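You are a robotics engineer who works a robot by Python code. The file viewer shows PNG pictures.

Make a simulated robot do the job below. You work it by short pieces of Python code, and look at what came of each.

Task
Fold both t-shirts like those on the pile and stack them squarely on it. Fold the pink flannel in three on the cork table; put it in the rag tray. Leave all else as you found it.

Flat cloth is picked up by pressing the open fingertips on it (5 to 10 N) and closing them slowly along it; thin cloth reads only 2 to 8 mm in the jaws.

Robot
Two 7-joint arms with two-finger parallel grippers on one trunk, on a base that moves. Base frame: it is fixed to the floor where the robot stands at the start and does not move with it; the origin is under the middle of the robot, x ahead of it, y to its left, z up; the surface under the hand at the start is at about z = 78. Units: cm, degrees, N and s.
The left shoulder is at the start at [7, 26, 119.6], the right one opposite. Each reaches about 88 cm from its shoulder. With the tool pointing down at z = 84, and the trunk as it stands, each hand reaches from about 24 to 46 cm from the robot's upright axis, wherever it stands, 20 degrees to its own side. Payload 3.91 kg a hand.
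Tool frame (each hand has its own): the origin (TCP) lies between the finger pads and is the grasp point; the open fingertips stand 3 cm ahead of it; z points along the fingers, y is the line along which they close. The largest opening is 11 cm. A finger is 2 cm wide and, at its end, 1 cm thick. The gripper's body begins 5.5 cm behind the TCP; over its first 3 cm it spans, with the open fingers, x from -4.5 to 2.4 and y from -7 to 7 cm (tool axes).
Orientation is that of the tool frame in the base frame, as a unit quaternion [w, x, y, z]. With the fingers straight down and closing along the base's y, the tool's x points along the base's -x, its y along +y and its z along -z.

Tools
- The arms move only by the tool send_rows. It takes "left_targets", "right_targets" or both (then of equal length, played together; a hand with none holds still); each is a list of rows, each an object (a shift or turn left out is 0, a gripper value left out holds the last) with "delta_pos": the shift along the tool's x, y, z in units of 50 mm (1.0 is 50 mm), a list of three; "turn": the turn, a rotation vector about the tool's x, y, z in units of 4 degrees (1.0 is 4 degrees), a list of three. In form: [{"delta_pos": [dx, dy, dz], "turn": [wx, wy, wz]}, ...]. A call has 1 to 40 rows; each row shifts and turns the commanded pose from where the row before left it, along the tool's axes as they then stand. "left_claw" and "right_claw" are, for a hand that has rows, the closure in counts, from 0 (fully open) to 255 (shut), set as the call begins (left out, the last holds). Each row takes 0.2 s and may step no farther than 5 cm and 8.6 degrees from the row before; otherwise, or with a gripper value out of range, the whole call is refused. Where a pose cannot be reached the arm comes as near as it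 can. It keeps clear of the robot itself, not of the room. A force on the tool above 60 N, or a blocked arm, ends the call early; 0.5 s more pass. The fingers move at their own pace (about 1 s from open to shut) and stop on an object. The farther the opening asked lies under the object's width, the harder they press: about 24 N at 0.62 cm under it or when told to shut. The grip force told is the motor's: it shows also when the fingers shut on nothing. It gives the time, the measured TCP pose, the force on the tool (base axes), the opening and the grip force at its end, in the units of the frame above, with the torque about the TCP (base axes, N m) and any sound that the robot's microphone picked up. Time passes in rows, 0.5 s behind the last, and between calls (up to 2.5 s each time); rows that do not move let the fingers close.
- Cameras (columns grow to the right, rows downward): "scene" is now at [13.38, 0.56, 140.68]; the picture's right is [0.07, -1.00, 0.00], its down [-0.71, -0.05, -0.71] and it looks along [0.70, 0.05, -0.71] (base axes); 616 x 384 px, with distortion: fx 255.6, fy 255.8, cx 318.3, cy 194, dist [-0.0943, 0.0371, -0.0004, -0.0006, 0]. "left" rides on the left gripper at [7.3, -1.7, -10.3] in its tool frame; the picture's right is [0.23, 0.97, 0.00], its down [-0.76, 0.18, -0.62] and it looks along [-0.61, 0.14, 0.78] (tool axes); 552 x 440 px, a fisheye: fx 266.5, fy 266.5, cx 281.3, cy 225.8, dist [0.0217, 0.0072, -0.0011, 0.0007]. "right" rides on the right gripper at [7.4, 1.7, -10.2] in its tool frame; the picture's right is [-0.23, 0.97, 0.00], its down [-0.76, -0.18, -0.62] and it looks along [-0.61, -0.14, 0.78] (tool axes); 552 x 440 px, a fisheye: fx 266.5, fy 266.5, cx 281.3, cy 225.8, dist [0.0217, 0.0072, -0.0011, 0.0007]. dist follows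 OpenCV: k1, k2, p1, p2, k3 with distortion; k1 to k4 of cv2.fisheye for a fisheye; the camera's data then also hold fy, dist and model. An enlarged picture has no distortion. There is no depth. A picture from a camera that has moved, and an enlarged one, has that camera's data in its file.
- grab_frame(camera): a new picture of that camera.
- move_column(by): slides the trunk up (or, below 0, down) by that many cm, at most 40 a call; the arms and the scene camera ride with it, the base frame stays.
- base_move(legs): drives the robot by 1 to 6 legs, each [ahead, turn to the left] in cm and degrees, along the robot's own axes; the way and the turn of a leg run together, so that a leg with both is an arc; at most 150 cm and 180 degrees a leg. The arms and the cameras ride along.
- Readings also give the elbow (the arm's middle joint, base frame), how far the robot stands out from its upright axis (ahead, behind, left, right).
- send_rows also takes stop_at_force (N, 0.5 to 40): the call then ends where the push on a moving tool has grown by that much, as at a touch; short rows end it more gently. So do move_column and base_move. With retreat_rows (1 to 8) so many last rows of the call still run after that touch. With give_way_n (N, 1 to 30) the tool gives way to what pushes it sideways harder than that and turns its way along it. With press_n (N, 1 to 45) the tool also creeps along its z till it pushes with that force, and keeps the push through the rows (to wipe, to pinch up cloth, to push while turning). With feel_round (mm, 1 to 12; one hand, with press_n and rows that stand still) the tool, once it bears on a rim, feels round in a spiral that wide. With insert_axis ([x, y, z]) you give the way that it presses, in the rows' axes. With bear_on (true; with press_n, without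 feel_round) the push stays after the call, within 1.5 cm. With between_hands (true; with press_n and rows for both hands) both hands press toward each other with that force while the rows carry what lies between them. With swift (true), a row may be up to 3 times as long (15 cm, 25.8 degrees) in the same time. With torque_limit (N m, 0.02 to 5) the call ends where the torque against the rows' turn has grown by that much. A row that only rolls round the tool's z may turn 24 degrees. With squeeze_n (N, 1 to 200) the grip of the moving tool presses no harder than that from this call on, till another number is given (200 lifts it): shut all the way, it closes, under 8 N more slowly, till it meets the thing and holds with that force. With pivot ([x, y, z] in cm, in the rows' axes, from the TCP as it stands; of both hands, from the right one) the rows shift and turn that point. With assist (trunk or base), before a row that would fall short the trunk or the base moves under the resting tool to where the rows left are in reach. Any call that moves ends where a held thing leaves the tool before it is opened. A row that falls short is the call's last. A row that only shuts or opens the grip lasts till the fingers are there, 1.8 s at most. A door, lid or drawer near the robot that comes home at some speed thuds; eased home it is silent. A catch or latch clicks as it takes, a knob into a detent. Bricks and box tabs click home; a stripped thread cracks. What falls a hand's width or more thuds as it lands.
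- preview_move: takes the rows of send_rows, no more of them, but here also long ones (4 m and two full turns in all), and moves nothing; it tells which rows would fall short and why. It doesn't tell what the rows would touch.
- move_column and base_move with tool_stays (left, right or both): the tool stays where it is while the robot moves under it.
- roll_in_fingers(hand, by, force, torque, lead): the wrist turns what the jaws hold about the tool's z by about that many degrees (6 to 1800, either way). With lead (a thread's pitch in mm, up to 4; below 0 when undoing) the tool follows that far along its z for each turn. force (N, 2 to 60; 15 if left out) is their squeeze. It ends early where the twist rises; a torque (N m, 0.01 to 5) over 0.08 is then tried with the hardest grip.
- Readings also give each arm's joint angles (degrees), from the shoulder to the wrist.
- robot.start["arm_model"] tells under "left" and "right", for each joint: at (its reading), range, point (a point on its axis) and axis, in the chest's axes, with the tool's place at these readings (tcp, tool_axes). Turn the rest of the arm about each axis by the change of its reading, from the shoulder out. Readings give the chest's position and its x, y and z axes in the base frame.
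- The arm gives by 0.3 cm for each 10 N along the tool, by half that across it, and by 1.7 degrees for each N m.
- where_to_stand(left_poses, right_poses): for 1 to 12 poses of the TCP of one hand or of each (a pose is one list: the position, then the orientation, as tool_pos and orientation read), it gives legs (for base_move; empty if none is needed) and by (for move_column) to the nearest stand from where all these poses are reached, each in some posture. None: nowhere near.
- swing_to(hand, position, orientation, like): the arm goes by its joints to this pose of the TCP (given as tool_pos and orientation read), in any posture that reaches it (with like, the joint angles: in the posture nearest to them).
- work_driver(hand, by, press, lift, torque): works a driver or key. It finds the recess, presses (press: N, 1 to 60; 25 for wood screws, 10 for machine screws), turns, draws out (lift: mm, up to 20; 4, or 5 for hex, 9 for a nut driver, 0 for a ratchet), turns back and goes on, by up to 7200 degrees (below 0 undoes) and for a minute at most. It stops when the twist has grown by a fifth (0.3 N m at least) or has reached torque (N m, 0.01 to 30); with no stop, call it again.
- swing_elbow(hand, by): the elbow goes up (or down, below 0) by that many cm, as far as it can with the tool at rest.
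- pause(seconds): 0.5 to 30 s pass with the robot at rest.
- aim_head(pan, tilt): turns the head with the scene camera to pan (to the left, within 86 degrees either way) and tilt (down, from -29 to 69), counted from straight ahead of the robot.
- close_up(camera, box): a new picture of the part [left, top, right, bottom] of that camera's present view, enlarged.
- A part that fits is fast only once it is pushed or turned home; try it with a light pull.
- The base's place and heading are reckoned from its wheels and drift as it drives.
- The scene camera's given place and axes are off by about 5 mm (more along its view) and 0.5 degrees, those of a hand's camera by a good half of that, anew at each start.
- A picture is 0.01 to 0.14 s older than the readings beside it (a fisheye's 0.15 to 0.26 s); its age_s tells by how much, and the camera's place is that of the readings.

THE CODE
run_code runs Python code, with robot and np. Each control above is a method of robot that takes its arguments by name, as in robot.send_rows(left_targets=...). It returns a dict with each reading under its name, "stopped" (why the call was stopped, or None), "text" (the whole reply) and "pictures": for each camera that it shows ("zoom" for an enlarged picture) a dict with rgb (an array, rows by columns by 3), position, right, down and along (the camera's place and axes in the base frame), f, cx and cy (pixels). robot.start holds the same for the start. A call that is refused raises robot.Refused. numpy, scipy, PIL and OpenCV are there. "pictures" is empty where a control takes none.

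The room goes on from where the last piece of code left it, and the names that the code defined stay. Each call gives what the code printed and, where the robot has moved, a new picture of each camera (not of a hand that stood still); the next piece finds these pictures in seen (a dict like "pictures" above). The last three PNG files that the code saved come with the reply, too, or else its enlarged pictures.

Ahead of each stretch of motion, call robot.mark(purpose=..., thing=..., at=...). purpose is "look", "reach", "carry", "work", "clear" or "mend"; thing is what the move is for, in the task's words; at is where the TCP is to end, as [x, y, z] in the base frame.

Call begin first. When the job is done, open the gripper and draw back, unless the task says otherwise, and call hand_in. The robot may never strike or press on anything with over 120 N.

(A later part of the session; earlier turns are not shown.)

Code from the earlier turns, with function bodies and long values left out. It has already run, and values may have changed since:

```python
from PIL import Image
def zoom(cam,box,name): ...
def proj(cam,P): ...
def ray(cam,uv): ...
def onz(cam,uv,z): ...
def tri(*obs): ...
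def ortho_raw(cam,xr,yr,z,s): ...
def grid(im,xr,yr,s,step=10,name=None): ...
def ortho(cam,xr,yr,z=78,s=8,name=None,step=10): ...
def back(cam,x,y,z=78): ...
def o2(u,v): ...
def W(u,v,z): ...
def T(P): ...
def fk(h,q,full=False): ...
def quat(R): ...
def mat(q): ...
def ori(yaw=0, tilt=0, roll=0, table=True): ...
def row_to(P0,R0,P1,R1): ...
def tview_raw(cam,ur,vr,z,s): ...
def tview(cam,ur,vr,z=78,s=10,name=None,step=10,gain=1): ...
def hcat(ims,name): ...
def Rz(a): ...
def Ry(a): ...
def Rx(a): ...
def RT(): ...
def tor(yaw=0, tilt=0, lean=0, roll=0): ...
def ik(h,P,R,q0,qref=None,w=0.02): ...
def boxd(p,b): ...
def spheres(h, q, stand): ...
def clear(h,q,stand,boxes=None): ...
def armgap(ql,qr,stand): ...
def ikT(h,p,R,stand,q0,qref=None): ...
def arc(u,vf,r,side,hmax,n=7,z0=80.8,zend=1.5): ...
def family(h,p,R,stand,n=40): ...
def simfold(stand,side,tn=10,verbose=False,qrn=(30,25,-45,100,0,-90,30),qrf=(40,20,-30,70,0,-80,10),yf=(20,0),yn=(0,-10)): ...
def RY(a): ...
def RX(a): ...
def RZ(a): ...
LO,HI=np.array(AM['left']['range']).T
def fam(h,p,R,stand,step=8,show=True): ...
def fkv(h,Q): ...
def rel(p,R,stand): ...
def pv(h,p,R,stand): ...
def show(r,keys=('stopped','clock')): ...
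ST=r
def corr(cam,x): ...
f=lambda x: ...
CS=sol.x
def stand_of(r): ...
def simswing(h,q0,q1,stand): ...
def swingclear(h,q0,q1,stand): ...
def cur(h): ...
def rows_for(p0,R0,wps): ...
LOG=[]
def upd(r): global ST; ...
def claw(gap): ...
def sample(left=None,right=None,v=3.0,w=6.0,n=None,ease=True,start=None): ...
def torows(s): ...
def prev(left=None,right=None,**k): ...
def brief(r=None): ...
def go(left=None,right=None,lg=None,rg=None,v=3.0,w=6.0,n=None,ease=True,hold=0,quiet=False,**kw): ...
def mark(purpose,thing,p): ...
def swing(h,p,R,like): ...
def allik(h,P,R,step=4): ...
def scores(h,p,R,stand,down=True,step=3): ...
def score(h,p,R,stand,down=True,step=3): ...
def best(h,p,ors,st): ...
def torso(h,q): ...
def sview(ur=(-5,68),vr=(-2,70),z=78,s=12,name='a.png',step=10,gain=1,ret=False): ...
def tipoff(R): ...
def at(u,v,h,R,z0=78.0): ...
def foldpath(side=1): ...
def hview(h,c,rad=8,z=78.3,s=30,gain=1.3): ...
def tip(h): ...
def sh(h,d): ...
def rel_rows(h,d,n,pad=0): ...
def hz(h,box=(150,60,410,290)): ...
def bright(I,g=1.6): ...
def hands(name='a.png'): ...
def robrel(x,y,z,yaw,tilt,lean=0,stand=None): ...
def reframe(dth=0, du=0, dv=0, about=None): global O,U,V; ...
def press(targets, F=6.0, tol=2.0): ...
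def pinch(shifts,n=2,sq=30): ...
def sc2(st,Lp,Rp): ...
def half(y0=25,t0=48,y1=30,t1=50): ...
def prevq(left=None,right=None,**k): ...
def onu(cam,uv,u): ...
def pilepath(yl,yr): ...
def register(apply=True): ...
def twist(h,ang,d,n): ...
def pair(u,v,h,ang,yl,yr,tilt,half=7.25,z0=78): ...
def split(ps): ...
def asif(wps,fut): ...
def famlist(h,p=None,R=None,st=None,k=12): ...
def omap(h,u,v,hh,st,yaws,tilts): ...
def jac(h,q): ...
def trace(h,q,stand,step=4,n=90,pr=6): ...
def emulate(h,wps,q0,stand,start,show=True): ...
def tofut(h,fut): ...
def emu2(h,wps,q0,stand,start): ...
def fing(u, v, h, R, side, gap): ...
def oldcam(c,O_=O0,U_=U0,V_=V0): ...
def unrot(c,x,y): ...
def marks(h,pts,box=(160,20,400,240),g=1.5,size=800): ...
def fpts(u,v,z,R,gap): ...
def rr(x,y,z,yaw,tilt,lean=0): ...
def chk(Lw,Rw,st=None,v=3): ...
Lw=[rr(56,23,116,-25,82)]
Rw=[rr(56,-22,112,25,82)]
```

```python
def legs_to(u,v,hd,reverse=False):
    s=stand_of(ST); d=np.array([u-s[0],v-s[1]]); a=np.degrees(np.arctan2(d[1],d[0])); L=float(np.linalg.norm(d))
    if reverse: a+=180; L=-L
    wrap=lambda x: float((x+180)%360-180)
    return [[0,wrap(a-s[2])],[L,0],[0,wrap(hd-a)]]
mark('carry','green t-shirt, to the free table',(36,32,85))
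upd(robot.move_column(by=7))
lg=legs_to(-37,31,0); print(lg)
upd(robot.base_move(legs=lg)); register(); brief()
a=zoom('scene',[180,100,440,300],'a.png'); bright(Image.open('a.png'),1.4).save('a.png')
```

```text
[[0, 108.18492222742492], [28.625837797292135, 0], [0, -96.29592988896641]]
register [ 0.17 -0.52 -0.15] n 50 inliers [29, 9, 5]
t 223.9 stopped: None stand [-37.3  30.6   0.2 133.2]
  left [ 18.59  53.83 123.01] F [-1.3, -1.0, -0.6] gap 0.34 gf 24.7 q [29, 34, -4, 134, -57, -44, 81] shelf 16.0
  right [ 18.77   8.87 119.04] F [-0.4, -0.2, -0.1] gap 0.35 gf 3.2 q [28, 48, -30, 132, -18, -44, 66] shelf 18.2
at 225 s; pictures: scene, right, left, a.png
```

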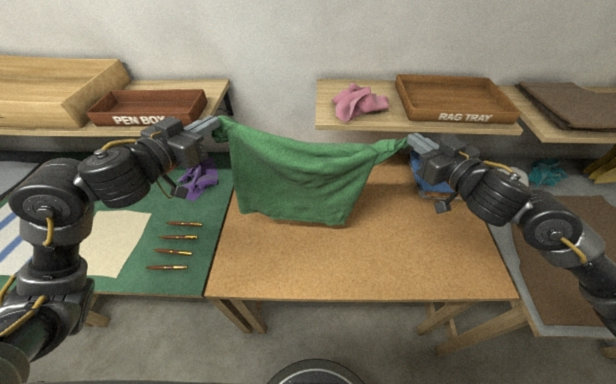

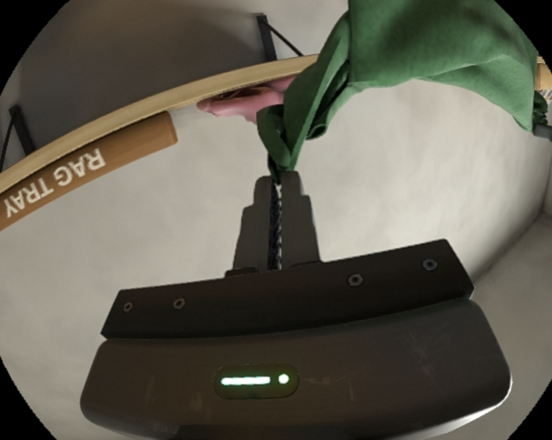

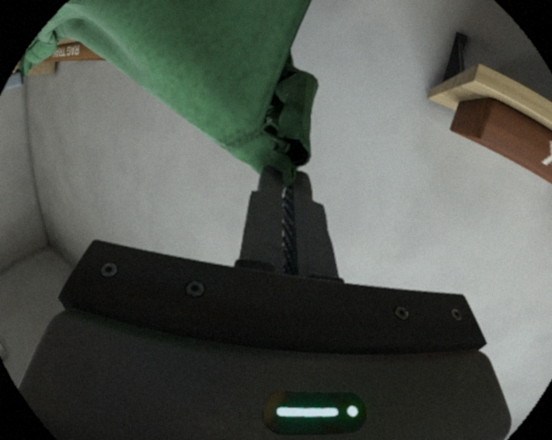

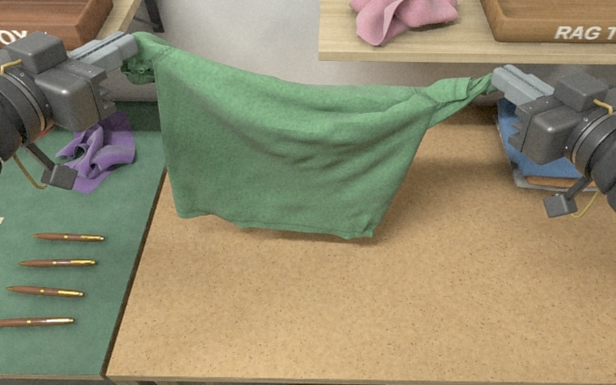

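```python
s=stand_of(ST); print(tip('left'),tip('right'))
def two(u,h,tilt,vl=52.6,vr=9.6,yl=-25,yr=25,du=0,dh=0): return at(u+du,vl,h+dh,tor(yl,tilt)),at(u,vr,h,tor(yr,tilt))
# after column -9
s1=(s[0],s[1],s[2],s[3]-9); s2=(s[0]+10,s[1],s[2],s[3]-9)
A=[two(26,24,80,dh=1),two(32,17,76)]
B=[two(54,13,72),two(51,8,62),two(45,3.5,52)]
La,Ra=split(A); Lb,Rb=split(B)
for h,wa,wb in (('left',La,Lb),('right',Ra,Rb)):
    p,R=cur(h); Q,e=emu2(h,wa,ST[h+'_joint angles'],s1,(p-[0,0,9],R)); print(h,e,Q[-1].round(0),min(clear(h,q,s1) for q in Q),clear(h,Q[-1],s2))
    Q,e=emu2(h,wb,Q[-1],s2,(wa[-1][0]+[10,0,0],wa[-1][1])); print(h,e,Q[-1].round(0),min(clear(h,q,s2) for q in Q))
print(prevq(asif(La,s1)+asif(Lb,s2),asif(Ra,s1)+asif(Rb,s2)))
```

```text
[ 21.19  52.63 121.8 ] [ 21.35  10.08 117.82]
left 1.3454870931631337e-05 [ 20.  17.  -3.  99. -36. -30.  32.] 9.83409365714322 7.463717435243391
left 3.6352107360400087e-06 [ 30.  16. -11.  74. -39. -39.  29.] 5.390021465634966
right 1.0617564728324695e-05 [ 28.  36. -34. 100. -13. -26.  49.] 11.960288847957415 7.712069773964506
right 4.319553882547446e-06 [ 39.  29. -41.  76. -30. -29.  52.] 6.022314140974846
every row is in reach
at 225 s; pictures: scene
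```

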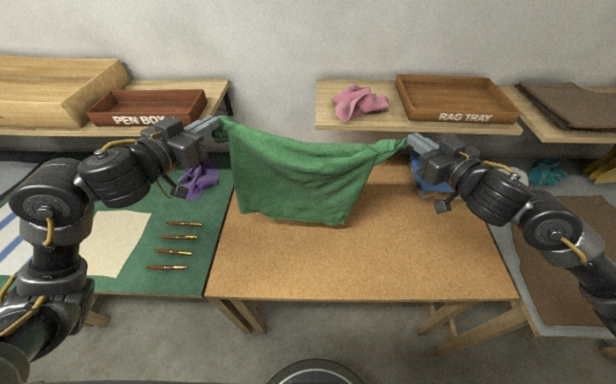

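```python
upd(robot.move_column(by=-7))
A=[two(26,27,80,dh=1.5),two(32,18,76)]; La,Ra=split(A)
go(La,Ra,v=3,quiet=True)
upd(robot.base_move(legs=[[10,0]])); brief()
if chk(Lb,Rb):
    go(Lb[:1],Rb[:1],v=2.5)
sview((-5,68),(-2,70),s=12); hcat([marks('left',[],(0,0,340,230),1.7),marks('right',[],(220,0,552,230))],'b.png')
```

```text
t 231.1 stopped: None stand [-27.3  30.6   0.2 126.2]
  left [39.51 53.75 97.52] F [-1.2, -1.0, -0.9] gap 0.34 gf 23.6 q [20, 18, -5, 97, -34, -28, 31] shelf 6.6
  right [39.47  8.38 97.48] F [-0.6, 0.0, -0.1] gap 0.35 gf 3.1 q [27, 35, -34, 99, -12, -24, 47] shelf 6.8
  left err 0.0 end [ 30.  16. -13.  71. -36. -36.  27.] shelf 4.7 elbow z 96
  right err 0.0 end [ 38.  27. -41.  73. -28. -27.  49.] shelf 5.5 elbow z 100
  every row is in reach
t 233.9 stopped: None stand [-27.2  30.6   0.2 126.2]
  left [51.62 53.68 92.62] F [-1.2, -1.1, -0.8] gap 0.34 gf 24.1 q [39, 14, -11, 59, -30, -15, 19] shelf 7.3
  right [51.76  8.6  92.54] F [-0.6, -0.3, -0.2] gap 0.35 gf 3.0 q [44, 23, -38, 61, -17, -9, 40] shelf 7.4
at 234 s; pictures: scene, right, left, a.png, b.png
```

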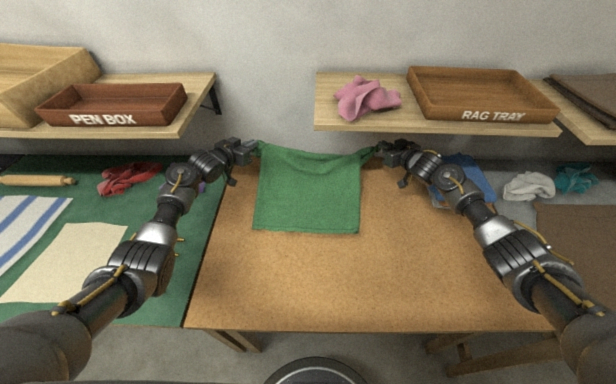

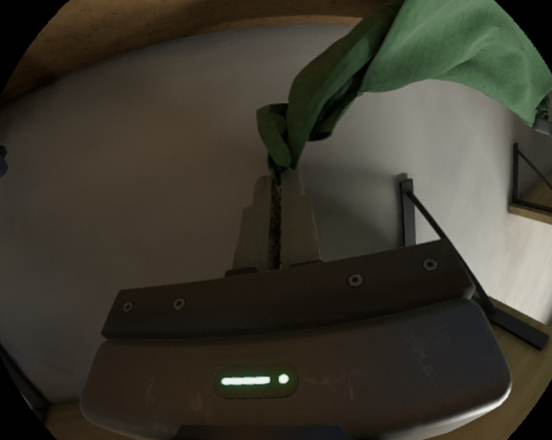

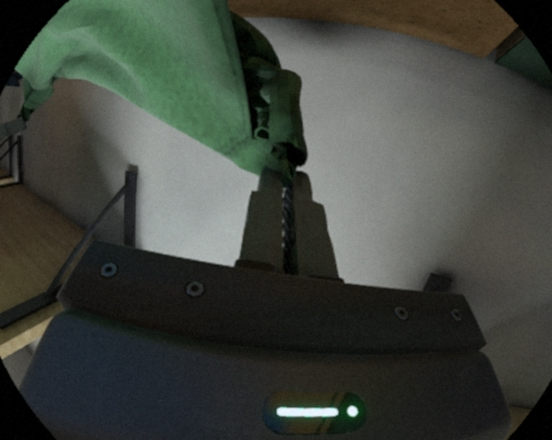

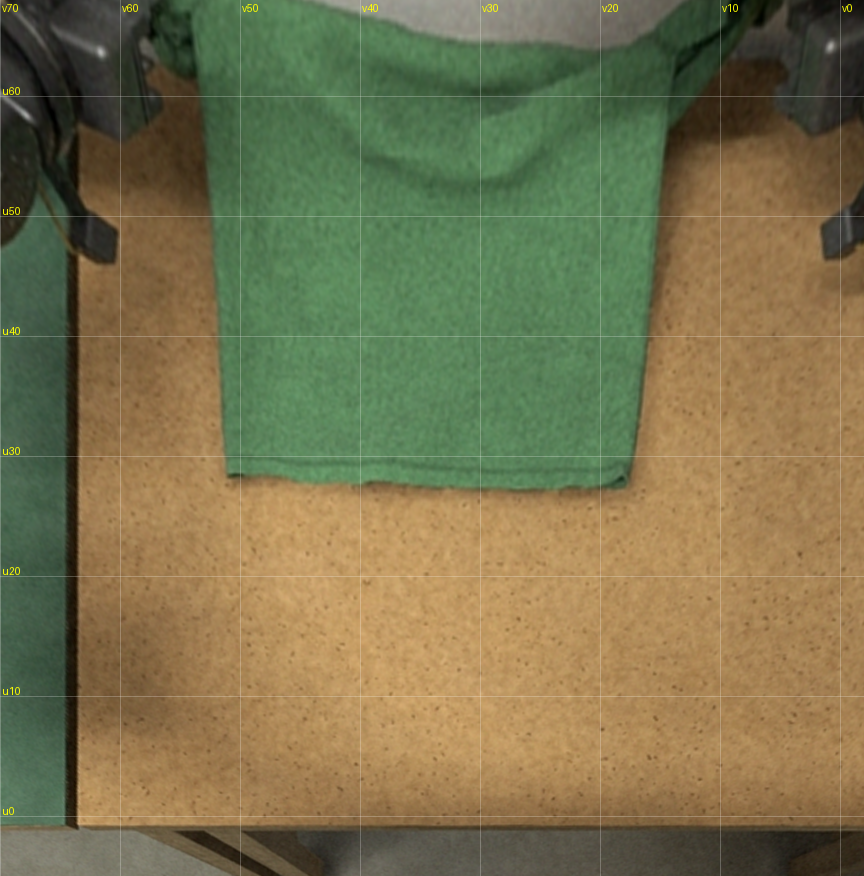

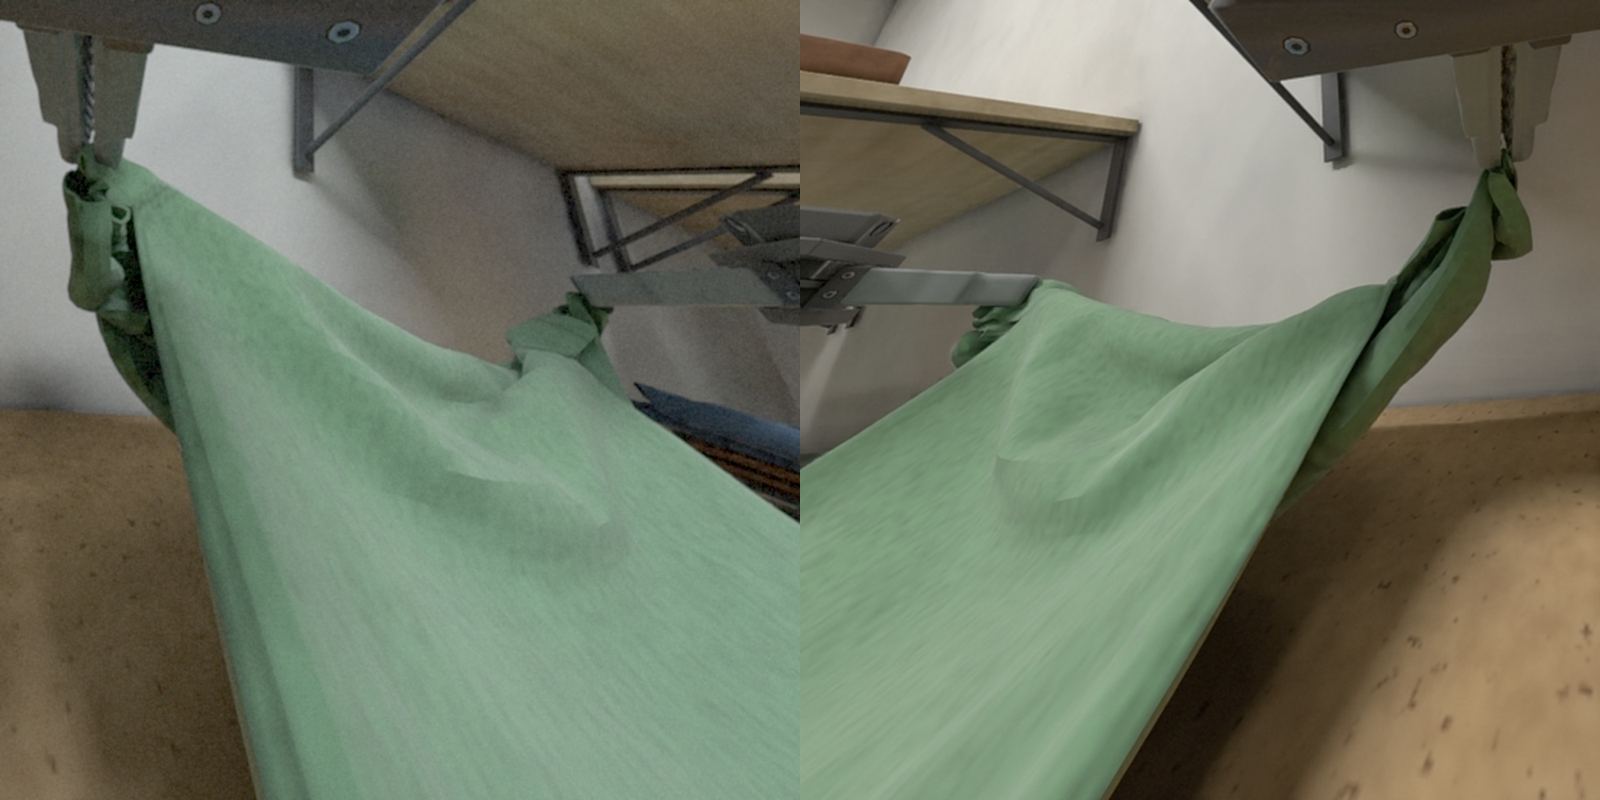

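```python
Lb,Rb=split([two(54.5,4,55)])
Rl=tor(-10,38,-3); Rr_=tor(10,38,3)
Lc=[at(53,54,7,tor(-22,55)),at(40,52.5,9,tor(-15,46)),at(29.8,49.7,3,Rl)]; Rc=[at(53,8.5,7,tor(22,55)),at(40,13,9,tor(15,46)),at(29,19.2,3,Rr_)]
if chk(Lb+Lc,Rb+Rc):
    go(Lb,Rb,v=2.5,quiet=True)
    upd(robot.send_rows(left_targets=[{}]*2,right_targets=[{}]*2,left_claw=claw(4),right_claw=claw(4)))
    mark('reach','green t-shirt, hem corners',(29.5,34,81))
    go(Lc,Rc,v=3.5)
sview((-5,68),(-2,70),s=12); hcat([hview('left',(30,50)),hview('right',(29,19))],'b.png')
```

```text
left err 0.0 end [ 14.  11.  -9. 104. -48. -70.  53.] shelf 5.2 elbow z 91
  right err 0.0 end [ 26.  20. -40. 103. -44. -70.  81.] shelf 5.6 elbow z 95
  every row is in reach
t 239.2 stopped: None stand [-27.2  30.7   0.2 126.2]
  left [28.68 50.09 83.88] F [-0.7, -0.4, -0.6] gap 4.03 gf 0.1 q [14, 11, -9, 104, -48, -70, 53] shelf 16.4
  right [27.9  18.85 83.86] F [-0.3, -0.4, 0.2] gap 4.03 gf 0.1 q [26, 20, -41, 103, -44, -70, 82] shelf 17.7
at 239 s; pictures: scene, right, left, a.png, b.png
```

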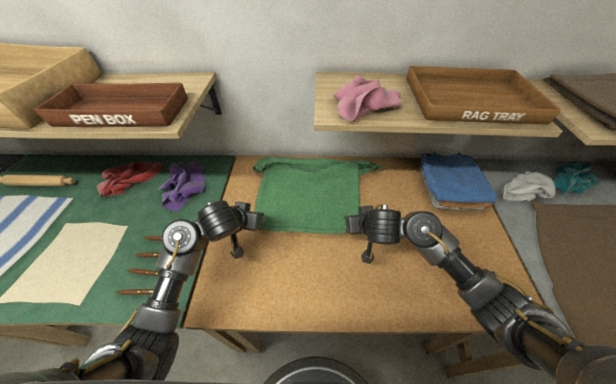

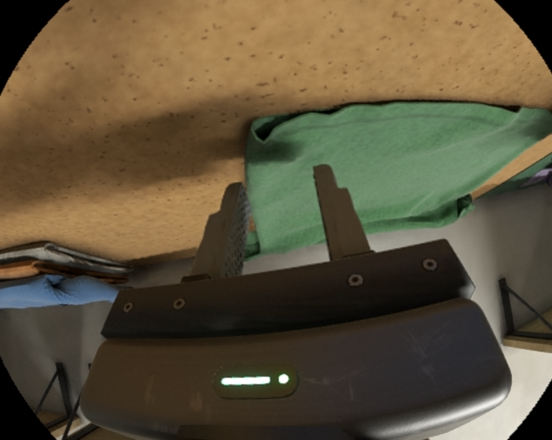

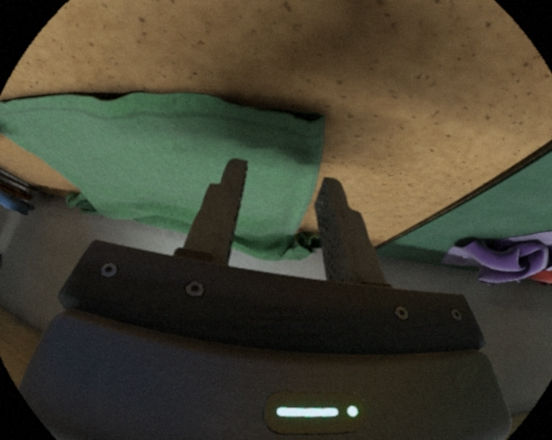

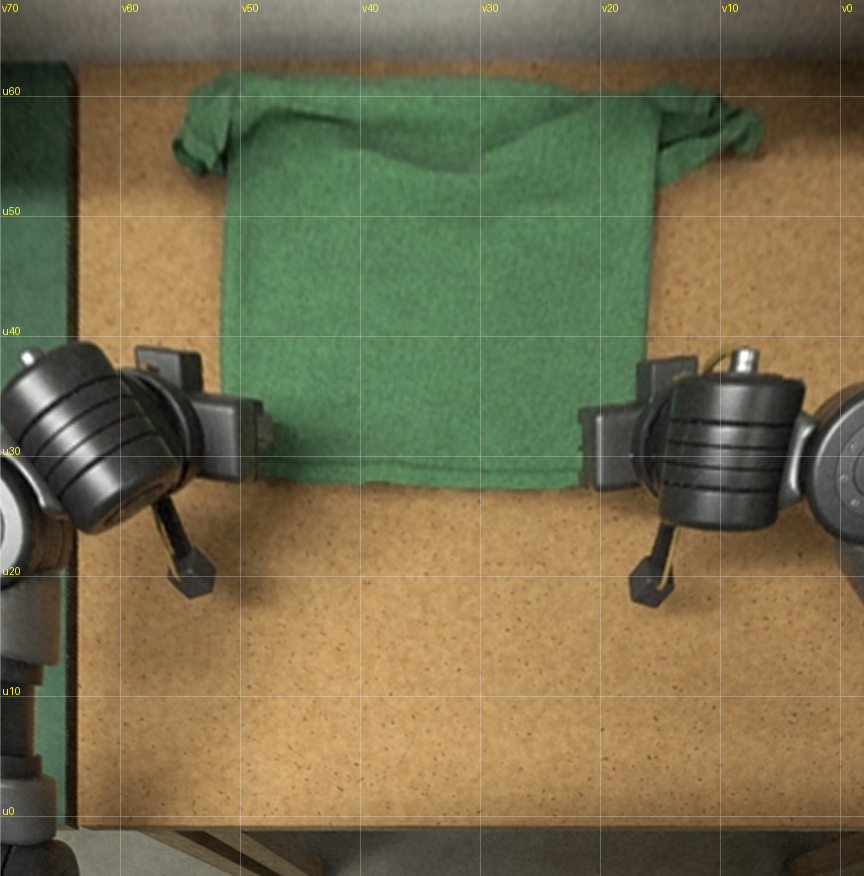

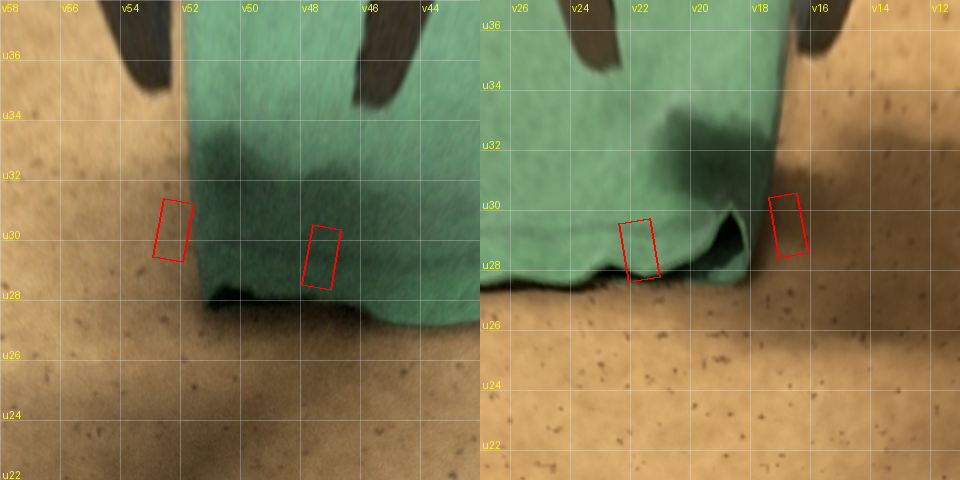

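```python
go([at(29.4,50.0,1.5,Rl)],[at(29.1,19.2,1.5,Rr_)],lg=3.4,rg=3.4,v=1.5,quiet=True)
press({'left':(29.4,50.0,78.25,Rl),'right':(29.1,19.2,78.25,Rr_)})
mark('work','green t-shirt, spread it flat',(-5,34,120))
pinch({'left':-cur('left')[1][:,1]*0.9,'right':cur('right')[1][:,1]*0.9},sq=200)
print(tip('left'),tip('right')); hands()
```

```text
pressed {'left': ([29.43, 50.08, 78.25], [-0.7, -0.5, 4.1]), 'right': ([29.06, 19.24, 78.17], [1.0, -0.4, 4.7])}
t 243.1 stopped: None stand [-27.4  30.6   0.2 126.2]
  left [28.04 49.5  81.16] F [0.0, -0.6, 4.9] gap 0.34 gf 24.0 q [12, 15, -17, 102, -35, -66, 48] shelf 18.7
  right [27.67 19.84 81.08] F [-0.2, 0.7, 4.8] gap 0.35 gf 11.0 q [28, 22, -51, 100, -30, -66, 76] shelf 19.8
[29.22 49.14 78.31] [28.84 20.21 78.23]
at 243 s; pictures: scene, right, left, a.png
```

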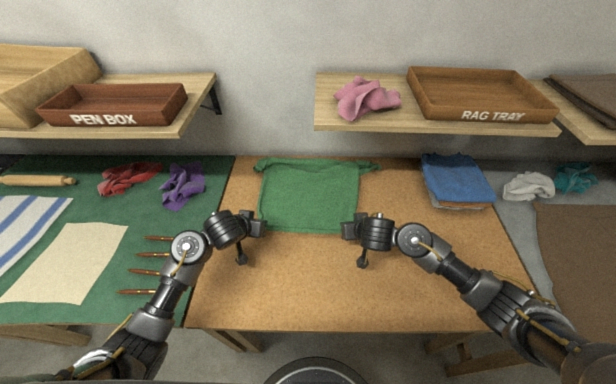

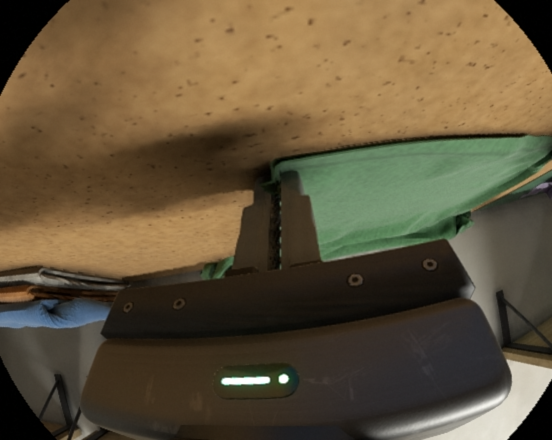

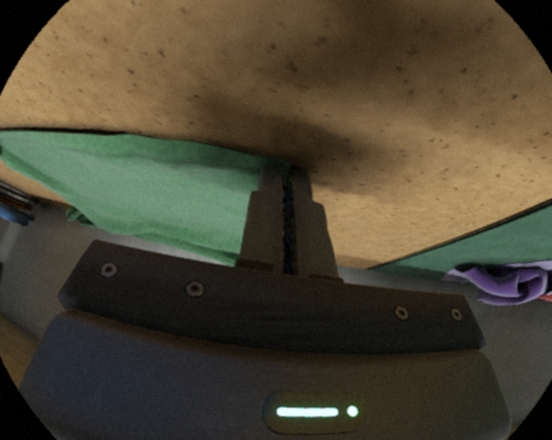

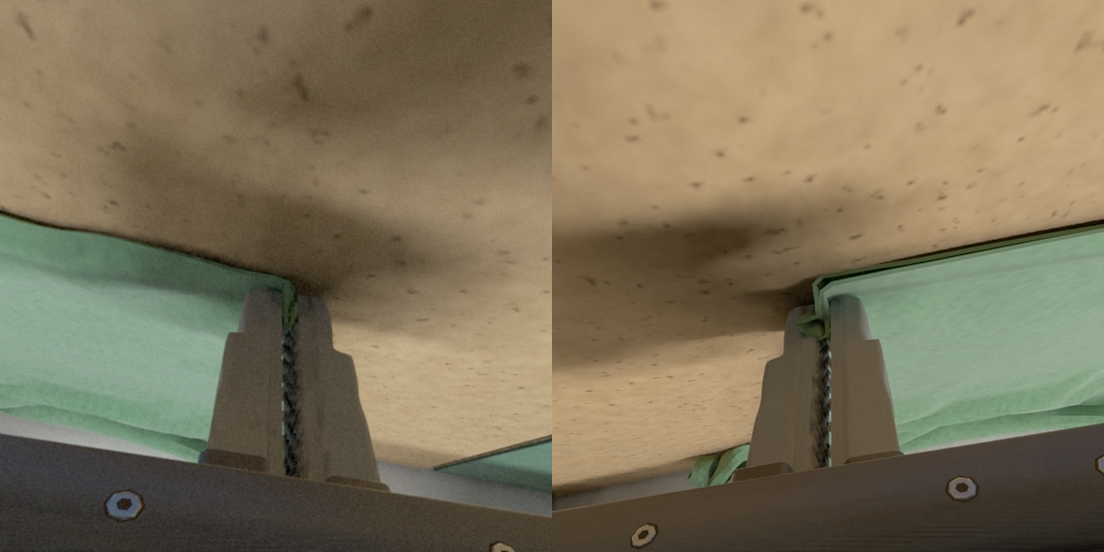

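```python
def hem(u,h,tilt,c=34.6,half=14.6,y=12): return at(u,c+half,h,tor(-y,tilt)),at(u,c-half,h,tor(y,tilt))
La,Ra=split([hem(26.5,5,45),hem(23,9,55,y=16)])
if chk(La,Ra):
    go(La,Ra,v=2.5,quiet=True)
    upd(robot.base_move(legs=[[-22,0]])); register(); brief()
sview((-8,68),(-2,70),s=12)
```

```text
left err 0.0 end [ -0.  26. -25. 126. -10. -60.  33.] shelf 18.8 elbow z 92
  right err 0.62 end [  55.   32. -114.  122.   58.  -71.   43.] shelf 19.7 elbow z 106
  every row is in reach
register [0.   0.23 0.14] n 35 inliers [9, 13, 10]
t 247.1 stopped: None stand [-49.1  30.4   0.3 126.3]
  left [-0.78 49.54 89.06] F [-0.8, -0.7, -0.5] gap 0.34 gf 23.8 q [1, 27, -28, 126, -6, -61, 32] shelf 37.6
  right [-0.72 19.29 89.05] F [0.4, -0.1, 0.1] gap 0.3 gf 24.3 q [57, 30, -120, 122, 65, -71, 40] shelf 40.0
at 248 s; pictures: scene, right, left, a.png
```

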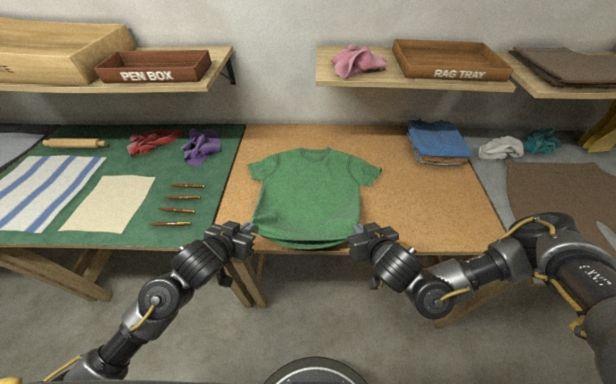

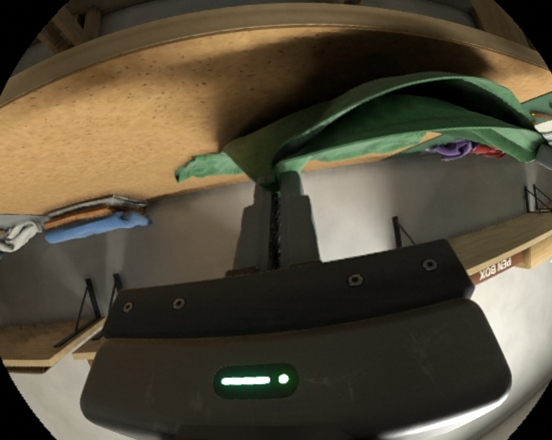

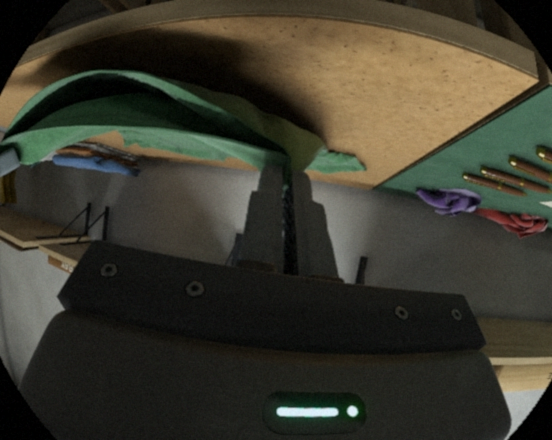

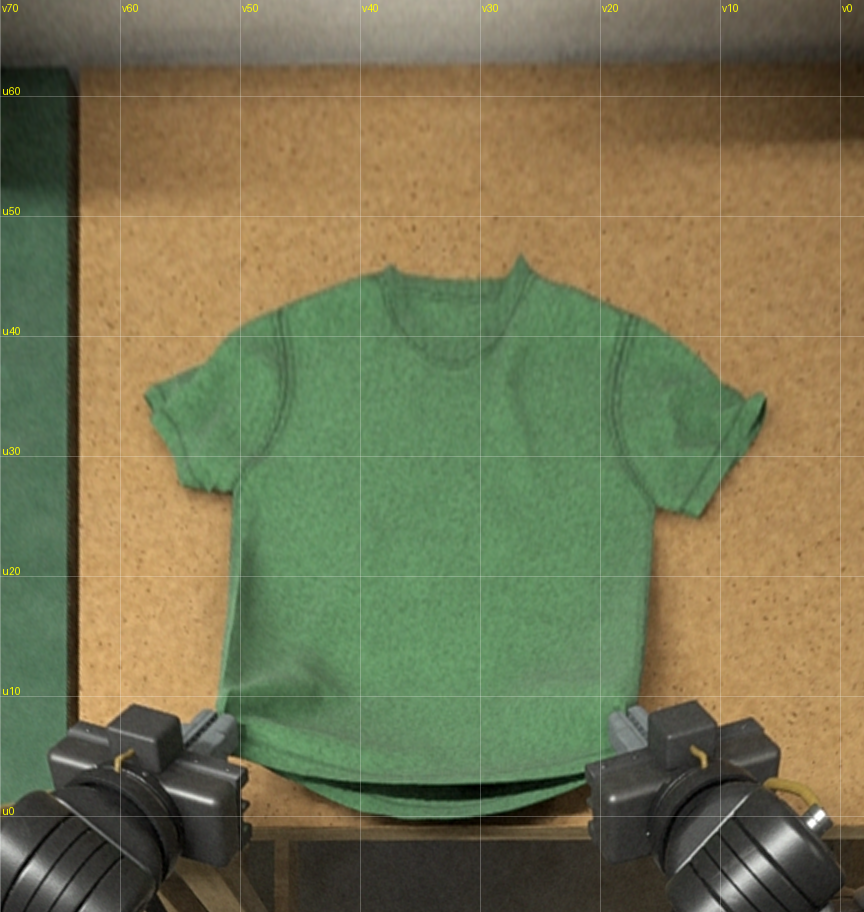

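```python
mark('look','floor behind the robot',tuple(cur('left')[0]))
upd(robot.aim_head(pan=86,tilt=38))
c=corr(robot.grab_frame(camera='scene')['pictures']['scene'],CS); Image.fromarray(c['rgb']).save('a.png')
tview(c,(-260,20),(20,300),0,3,'b.png',step=20,gain=1.3)
upd(robot.aim_head(pan=0,tilt=50)); famlist('right')
```

```text
[-10. -21.  -4. 123.   1. -62. -27.] elbow [  4. -12.  91.] score -19
[ -8.  -8. -17. 123.  11. -62. -18.] elbow [  5. -20.  89.] score 0
[ -3.   5. -29. 123.  21. -63.  -9.] elbow [  8. -28.  88.] score 16
[  1.  12. -38. 123.  28. -64.  -3.] elbow [ 10. -32.  89.] score 21
[ 11.  22. -54. 123.  37. -65.   6.] elbow [ 15. -38.  91.] score 21
[ 22.  28. -70. 123.  46. -66.  15.] elbow [ 21. -41.  95.] score 21
[ 31.  31. -83. 122.  51. -68.  21.] elbow [ 25. -43.  97.] score 22
[  44.   32. -101.  122.   58.  -69.   30.] elbow [ 30. -44. 102.] score 22
[  52.   31. -113.  122.   63.  -71.   36.] elbow [ 33. -43. 105.] score 21
[  62.   28. -127.  122.   67.  -72.   45.] elbow [ 37. -41. 108.] score 17
[  68.   25. -136.  122.   70.  -74.   51.] elbow [ 39. -40. 111.] score 11
[  74.   20. -146.  122.   71.  -75.   60.] elbow [ 41. -37. 114.] score 1
at 252 s; pictures: scene, a.png, b.png
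```

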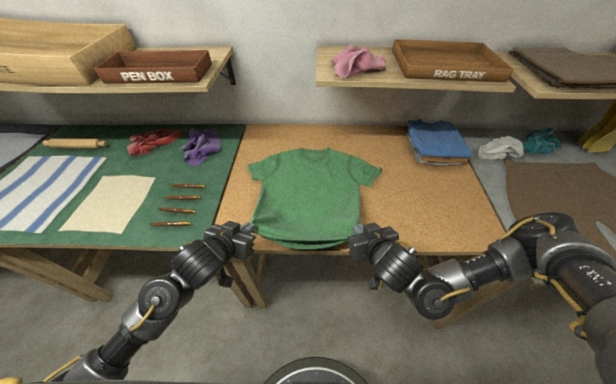

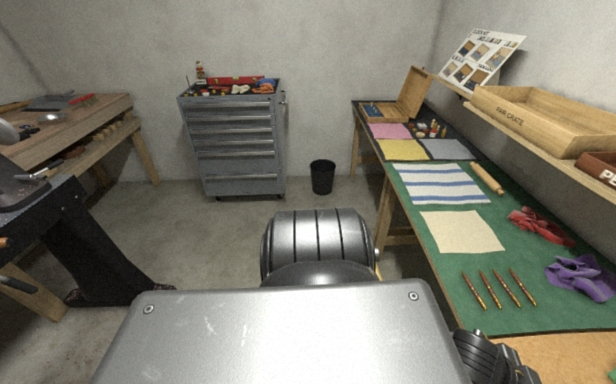

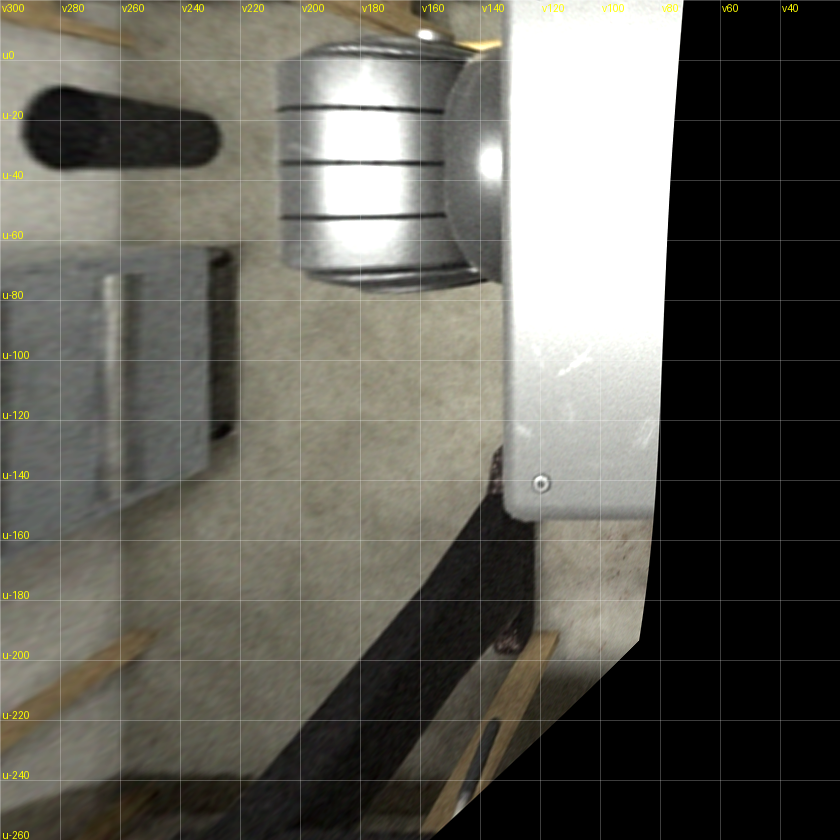

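```python
import inspect
names=['upd','brief','stand_of','cur','tip','tor','at','pair','hem','two','split','go','prev','prevq','chk','asif','emulate','emu2','press','pinch','rel_rows','twist','claw','mark','legs_to','register','reframe','sview','hview','hands','marks','fpts','zoom','corr','proj','ray','onz','tri','tview','swing','famlist','robrel','rr','clear','torso','hz','bright','hcat']
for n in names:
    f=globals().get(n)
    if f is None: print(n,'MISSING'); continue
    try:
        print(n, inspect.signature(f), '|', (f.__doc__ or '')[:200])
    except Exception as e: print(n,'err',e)
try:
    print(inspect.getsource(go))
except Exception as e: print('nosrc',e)
brief()
```

```text
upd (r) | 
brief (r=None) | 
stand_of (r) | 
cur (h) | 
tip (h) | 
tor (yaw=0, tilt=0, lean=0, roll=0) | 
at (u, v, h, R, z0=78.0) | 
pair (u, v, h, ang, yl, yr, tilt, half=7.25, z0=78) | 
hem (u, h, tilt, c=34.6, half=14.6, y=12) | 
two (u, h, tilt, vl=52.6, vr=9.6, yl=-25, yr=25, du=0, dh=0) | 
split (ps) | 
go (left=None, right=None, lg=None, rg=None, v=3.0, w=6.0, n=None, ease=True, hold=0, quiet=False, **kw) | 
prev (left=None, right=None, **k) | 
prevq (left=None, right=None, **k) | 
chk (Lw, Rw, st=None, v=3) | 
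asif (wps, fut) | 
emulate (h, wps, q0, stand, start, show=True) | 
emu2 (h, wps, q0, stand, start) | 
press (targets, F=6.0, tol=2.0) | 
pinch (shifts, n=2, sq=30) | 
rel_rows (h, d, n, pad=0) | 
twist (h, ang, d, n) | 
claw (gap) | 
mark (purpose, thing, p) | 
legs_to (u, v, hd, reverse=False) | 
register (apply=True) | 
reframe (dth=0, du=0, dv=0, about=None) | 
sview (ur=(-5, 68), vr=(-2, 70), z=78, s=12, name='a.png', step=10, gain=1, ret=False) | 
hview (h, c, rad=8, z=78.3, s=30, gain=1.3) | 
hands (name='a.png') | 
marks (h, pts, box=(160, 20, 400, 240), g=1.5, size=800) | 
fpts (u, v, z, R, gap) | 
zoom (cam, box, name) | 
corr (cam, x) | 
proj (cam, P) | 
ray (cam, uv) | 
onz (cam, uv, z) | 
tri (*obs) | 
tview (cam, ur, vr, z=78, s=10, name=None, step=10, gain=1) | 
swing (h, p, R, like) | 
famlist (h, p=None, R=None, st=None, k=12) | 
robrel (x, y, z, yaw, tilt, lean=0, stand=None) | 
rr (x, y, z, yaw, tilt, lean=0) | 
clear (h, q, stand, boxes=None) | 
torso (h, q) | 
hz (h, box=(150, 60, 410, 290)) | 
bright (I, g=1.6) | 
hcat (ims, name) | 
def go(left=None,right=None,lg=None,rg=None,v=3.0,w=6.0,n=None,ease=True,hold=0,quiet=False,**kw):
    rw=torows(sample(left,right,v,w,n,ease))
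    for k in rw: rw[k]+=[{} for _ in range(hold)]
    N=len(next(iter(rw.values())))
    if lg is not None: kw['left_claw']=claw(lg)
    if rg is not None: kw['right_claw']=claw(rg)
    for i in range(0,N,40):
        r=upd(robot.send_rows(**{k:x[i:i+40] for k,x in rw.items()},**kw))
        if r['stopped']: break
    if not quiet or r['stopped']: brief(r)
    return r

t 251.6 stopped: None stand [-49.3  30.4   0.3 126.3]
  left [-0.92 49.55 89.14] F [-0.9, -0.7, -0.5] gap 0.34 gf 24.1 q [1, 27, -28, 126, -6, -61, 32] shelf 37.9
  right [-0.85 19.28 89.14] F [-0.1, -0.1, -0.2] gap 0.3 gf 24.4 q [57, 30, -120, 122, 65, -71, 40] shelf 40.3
at 252 s; pictures: none, as the robot has not moved
```

```python
from PIL import Image
r=robot.grab_frame(camera='scene'); I=r['pictures']['scene']['rgb']; Image.fromarray(I).resize((1232,768),Image.LANCZOS).save('s.png')
sview((-10,68),(-35,70),name='a.png',s=10)
```

```text
at 252 s; pictures: s.png, a.png
```

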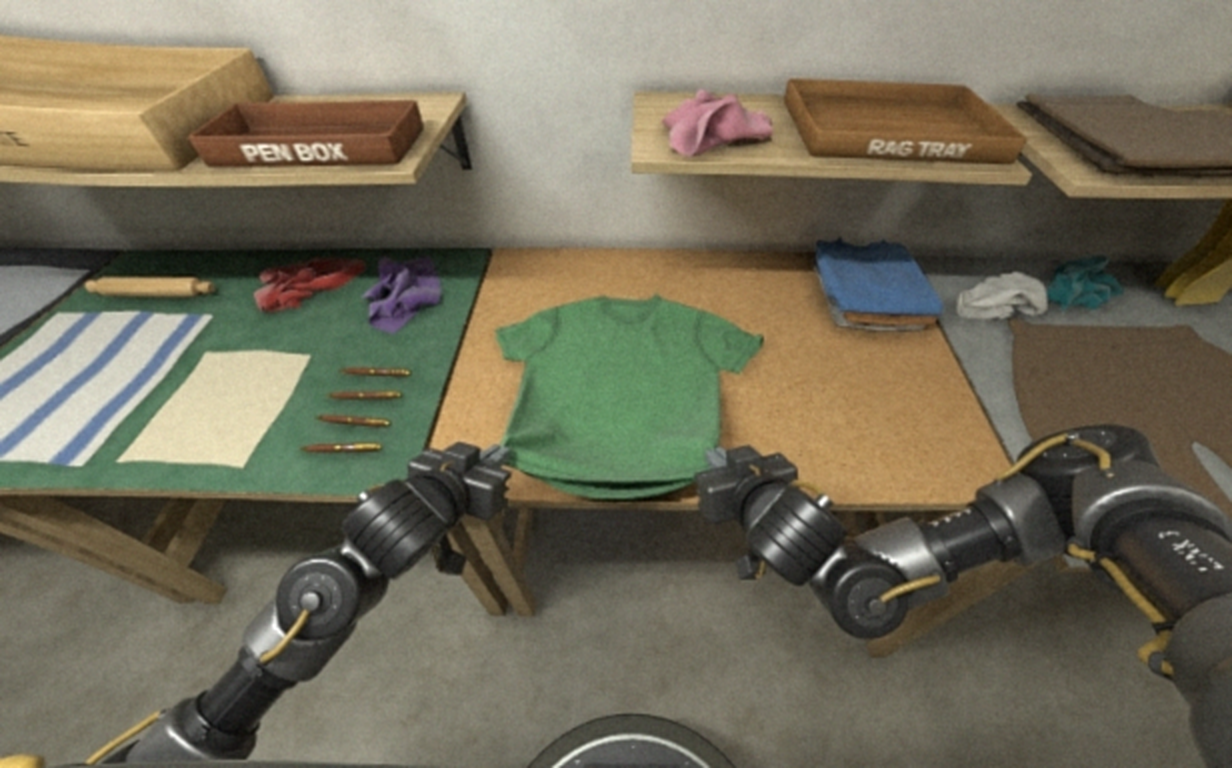

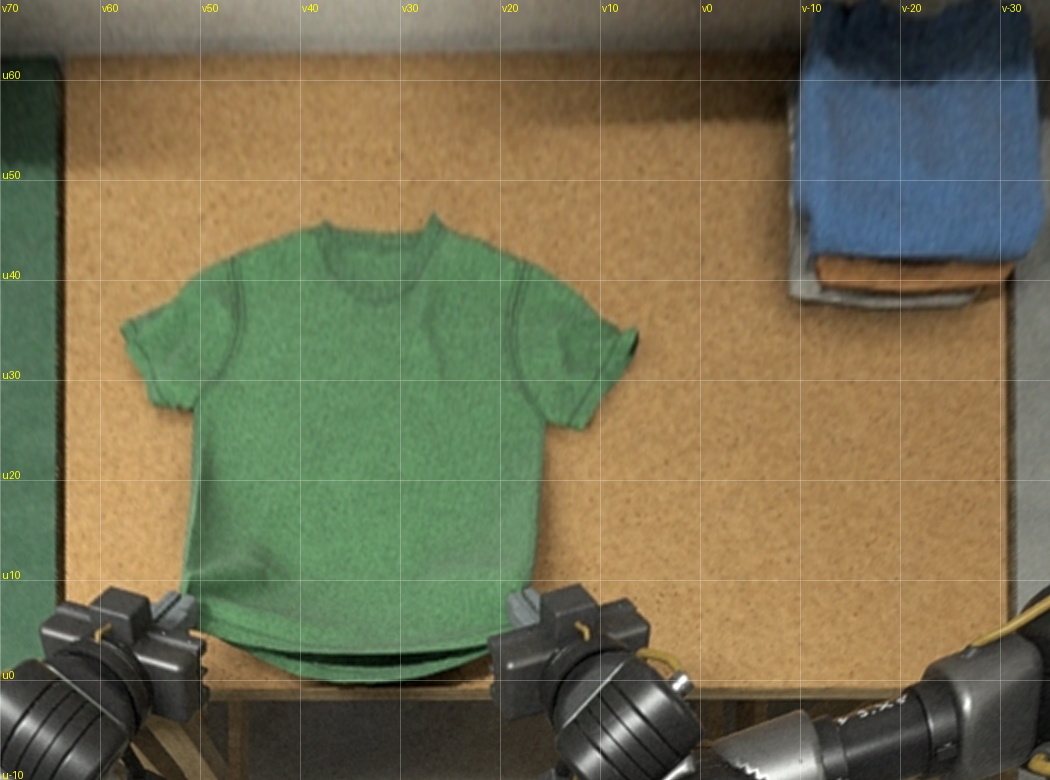

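```python
p=zoom('scene',[390,105,490,180],'b.png')
```

```text
at 252 s; pictures: b.png
```

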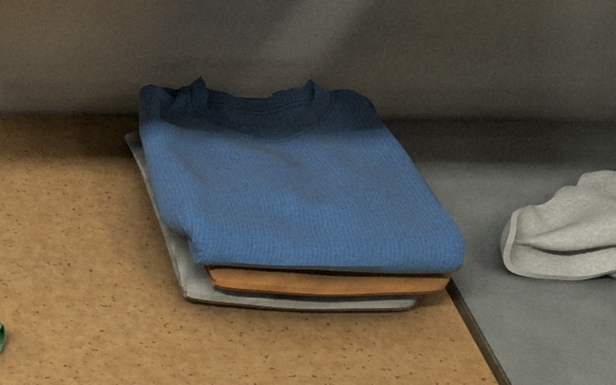

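```python
print(tip('left'),tip('right'))
s0=stand_of(ST)
tr=trace('right',ST['right_joint angles'],s0,pr=5)
qs=[x for x in tr if abs(fk('right',x,True)[2][3][2]+s0[3]-92)<1.0]
print(np.round(qs))
```

```text
[ 0.99 49.03 86.75] [ 1.06 19.83 86.75]
[  76.   19. -149.  122.   71.  -76.   63.] elbow z 115 torso 7.2 shelf 37.6
[  68.   25. -136.  122.   70.  -74.   51.] elbow z 111 torso 7.9 shelf 40.2
[  59.   29. -123.  122.   66.  -72.   42.] elbow z 107 torso 8.4 shelf 40.3
[  49.   32. -108.  122.   61.  -70.   34.] elbow z 103 torso 8.7 shelf 40.3
[ 38.  32. -94. 122.  56. -69.  27.] elbow z 100 torso 8.8 shelf 40.3
[ 28.  31. -80. 122.  50. -67.  20.] elbow z 96 torso 8.5 shelf 40.3
[ 18.  27. -66. 123.  44. -66.  12.] elbow z 93 torso 7.9 shelf 40.3
[  9.  21. -52. 123.  36. -65.   5.] elbow z 91 torso 6.9 shelf 40.3
[  2.  13. -39. 123.  29. -64.  -2.] elbow z 89 torso 5.5 shelf 40.3
[ -4.   3. -28. 123.  20. -63. -10.] elbow z 88 torso 3.7 shelf 40.3
[ -8.  -8. -17. 123.  11. -62. -18.] elbow z 89 torso -0.1 shelf 40.3
[-10. -19.  -6. 123.   3. -62. -26.] elbow z 91 torso -4.2 shelf 40.3
[[ 16.  26. -63. 123.  42. -66.  11.]
 [ 15.  25. -60. 123.  41. -65.  10.]
 [ 13.  24. -57. 123.  39. -65.   8.]
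 [ 11.  22. -55. 123.  38. -65.   7.]
 [-10. -22.  -4. 123.   1. -62. -28.]
 [-10. -24.  -1. 123.  -1. -62. -29.]]
at 252 s; pictures: none, as the robot has not moved
```

```python
def runplan(steps,q0,stand,start,show=True):
    q={h:np.array(q0[h],float) for h in q0}; st=list(stand); pose=dict(start)
    for s in steps:
        if s[0]=='base':
            d=Rz(st[2])@np.array([s[1],0,0]); st[0]+=d[0]; st[1]+=d[1]
            pose={h:(p+d,R) for h,(p,R) in pose.items()}
            if show: print('base',s[1],'->',np.round(st,1),'shelf',[round(clear(h,q[h],st),1) for h in q])
        elif s[0]=='col':
            st[3]+=s[1]; pose={h:(p+[0,0,s[1]],R) for h,(p,R) in pose.items()}
            if show: print('col',s[1],'shelf',[round(clear(h,q[h],st),1) for h in q])
        else:
            for h,w in zip(('left','right'),split(s[1])):
                if w[0] is None: continue
                Q,err=emu2(h,w,q[h],st,pose[h]); q[h]=Q[-1]; pose[h]=w[-1]
                mar=np.minimum(Q-LO,HI-Q).min()
                if show: print('  ',h,'err',round(err,2),'q',Q[-1].round(0),'margin',round(mar),'shelf',round(min(clear(h,x,st) for x in Q),1),'torso',round(min(torso(h,x) for x in Q[::3]),1),'elbow z',round(fk(h,Q[-1],True)[2][3][2]+st[3]))
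    return q,st,pose
start={h:cur(h) for h in ('left','right')}
H=lambda u,h,t,y=12: hem(u,h,t,c=34.4,half=15.1,y=y)
for qr in ([57,30,-120,122,65,-71,40],[15,25,-60,123,41,-65,10]):
  q0={'left':ST['left_joint angles'],'right':qr}
  print('== no column',qr)
  runplan([('rows',[H(2.5,22,60)]),('base',-23),('rows',[H(-10,31,60),H(1,33,62),H(9,29,65)]),('base',0)],q0,s0,start)
```

```text
== no column [57, 30, -120, 122, 65, -71, 40]
   left err 0.47 q [ 67.  51. -97. 139.  -4. -77.  92.] margin 5 shelf 34.5 torso 8.3 elbow z 116
   right err 1.88 q [ 11.  -8. -36. 135.  81. -69. -69.] margin 3 shelf 36.0 torso -0.7 elbow z 90
base -23 -> [-72.3  30.3   0.3 126.3] shelf [np.float64(56.9), np.float64(58.6)]
   left err 1.78 q [ 107.   23. -137.   82.   -8.  -29.  134.] margin 5 shelf 28.1 torso 8.0 elbow z 135
   right err 3.26 q [ 46. -23.  11.  80.  14. -58. -34.] margin 0 shelf 29.1 torso -0.8 elbow z 104
base 0 -> [-72.3  30.3   0.3 126.3] shelf [np.float64(28.1), np.float64(29.1)]
== no column [15, 25, -60, 123, 41, -65, 10]
   left err 0.47 q [ 67.  51. -97. 139.  -4. -77.  92.] margin 5 shelf 34.5 torso 8.3 elbow z 116
   right err 1.59 q [ 10. -15. -31. 136.  83. -68. -79.] margin 1 shelf 36.0 torso -3.2 elbow z 91
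base -23 -> [-72.3  30.3   0.3 126.3] shelf [np.float64(56.9), np.float64(58.7)]
   left err 1.78 q [ 107.   23. -137.   82.   -8.  -29.  134.] margin 5 shelf 28.1 torso 8.0 elbow z 135
   right err 3.21 q [ 46. -23.  10.  80.  14. -58. -34.] margin 0 shelf 29.1 torso -3.2 elbow z 104
base 0 -> [-72.3  30.3   0.3 126.3] shelf [np.float64(28.1), np.float64(29.1)]
at 252 s; pictures: none, as the robot has not moved
```

```python
zs=[l['chest position'][2] for l in LOG]; print(min(zs),max(zs))
print(robot.start['text'][:3000])
```

```text
126.13 135.34
clock: 0.0
left_tool_pos: [50.76, 30.96, 129.94]
left_orientation: [0.0, 0.001, 1.0, 0.001]
left_contact_force: [0.0, 0.0, 0.0]
left_torque: [0.0, 0.0, 0.0]
left_finger_gap: 11.01
left_gripper_force: 0.0
left_joint angles: [153.2, 17.2, -144.6, 79.4, -83.6, 61.3, 124.8]
left_elbow: [25.8, 35.5, 151.2]
right_tool_pos: [28.85, -13.15, 129.42]
right_orientation: [0.0, 0.001, 1.0, 0.001]
right_contact_force: [0.0, 0.0, 0.0]
right_torque: [0.0, 0.0, 0.0]
right_finger_gap: 11.01
right_gripper_force: 0.0
right_joint angles: [148.3, 23.6, -80.5, 121.6, -83.7, 62.3, -163.0]
right_elbow: [25.4, -38.3, 150.4]
trunk travel left (down, up): [-70.6, 23.4]
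robot x, y, heading: [-0.27, -0.13, -0.3]
stands out: [56.0, 28.0, 44.0, 45.0]
chest position: [0.02, -0.0, 119.61]
chest axes: [[1.0, 0.0, -0.0001], [0.0, 1.0, 0.0], [0.0001, 0.0, 1.0]]
head pan, tilt: [3.8, 45.1]
at 252 s; pictures: none, as the robot has not moved
```

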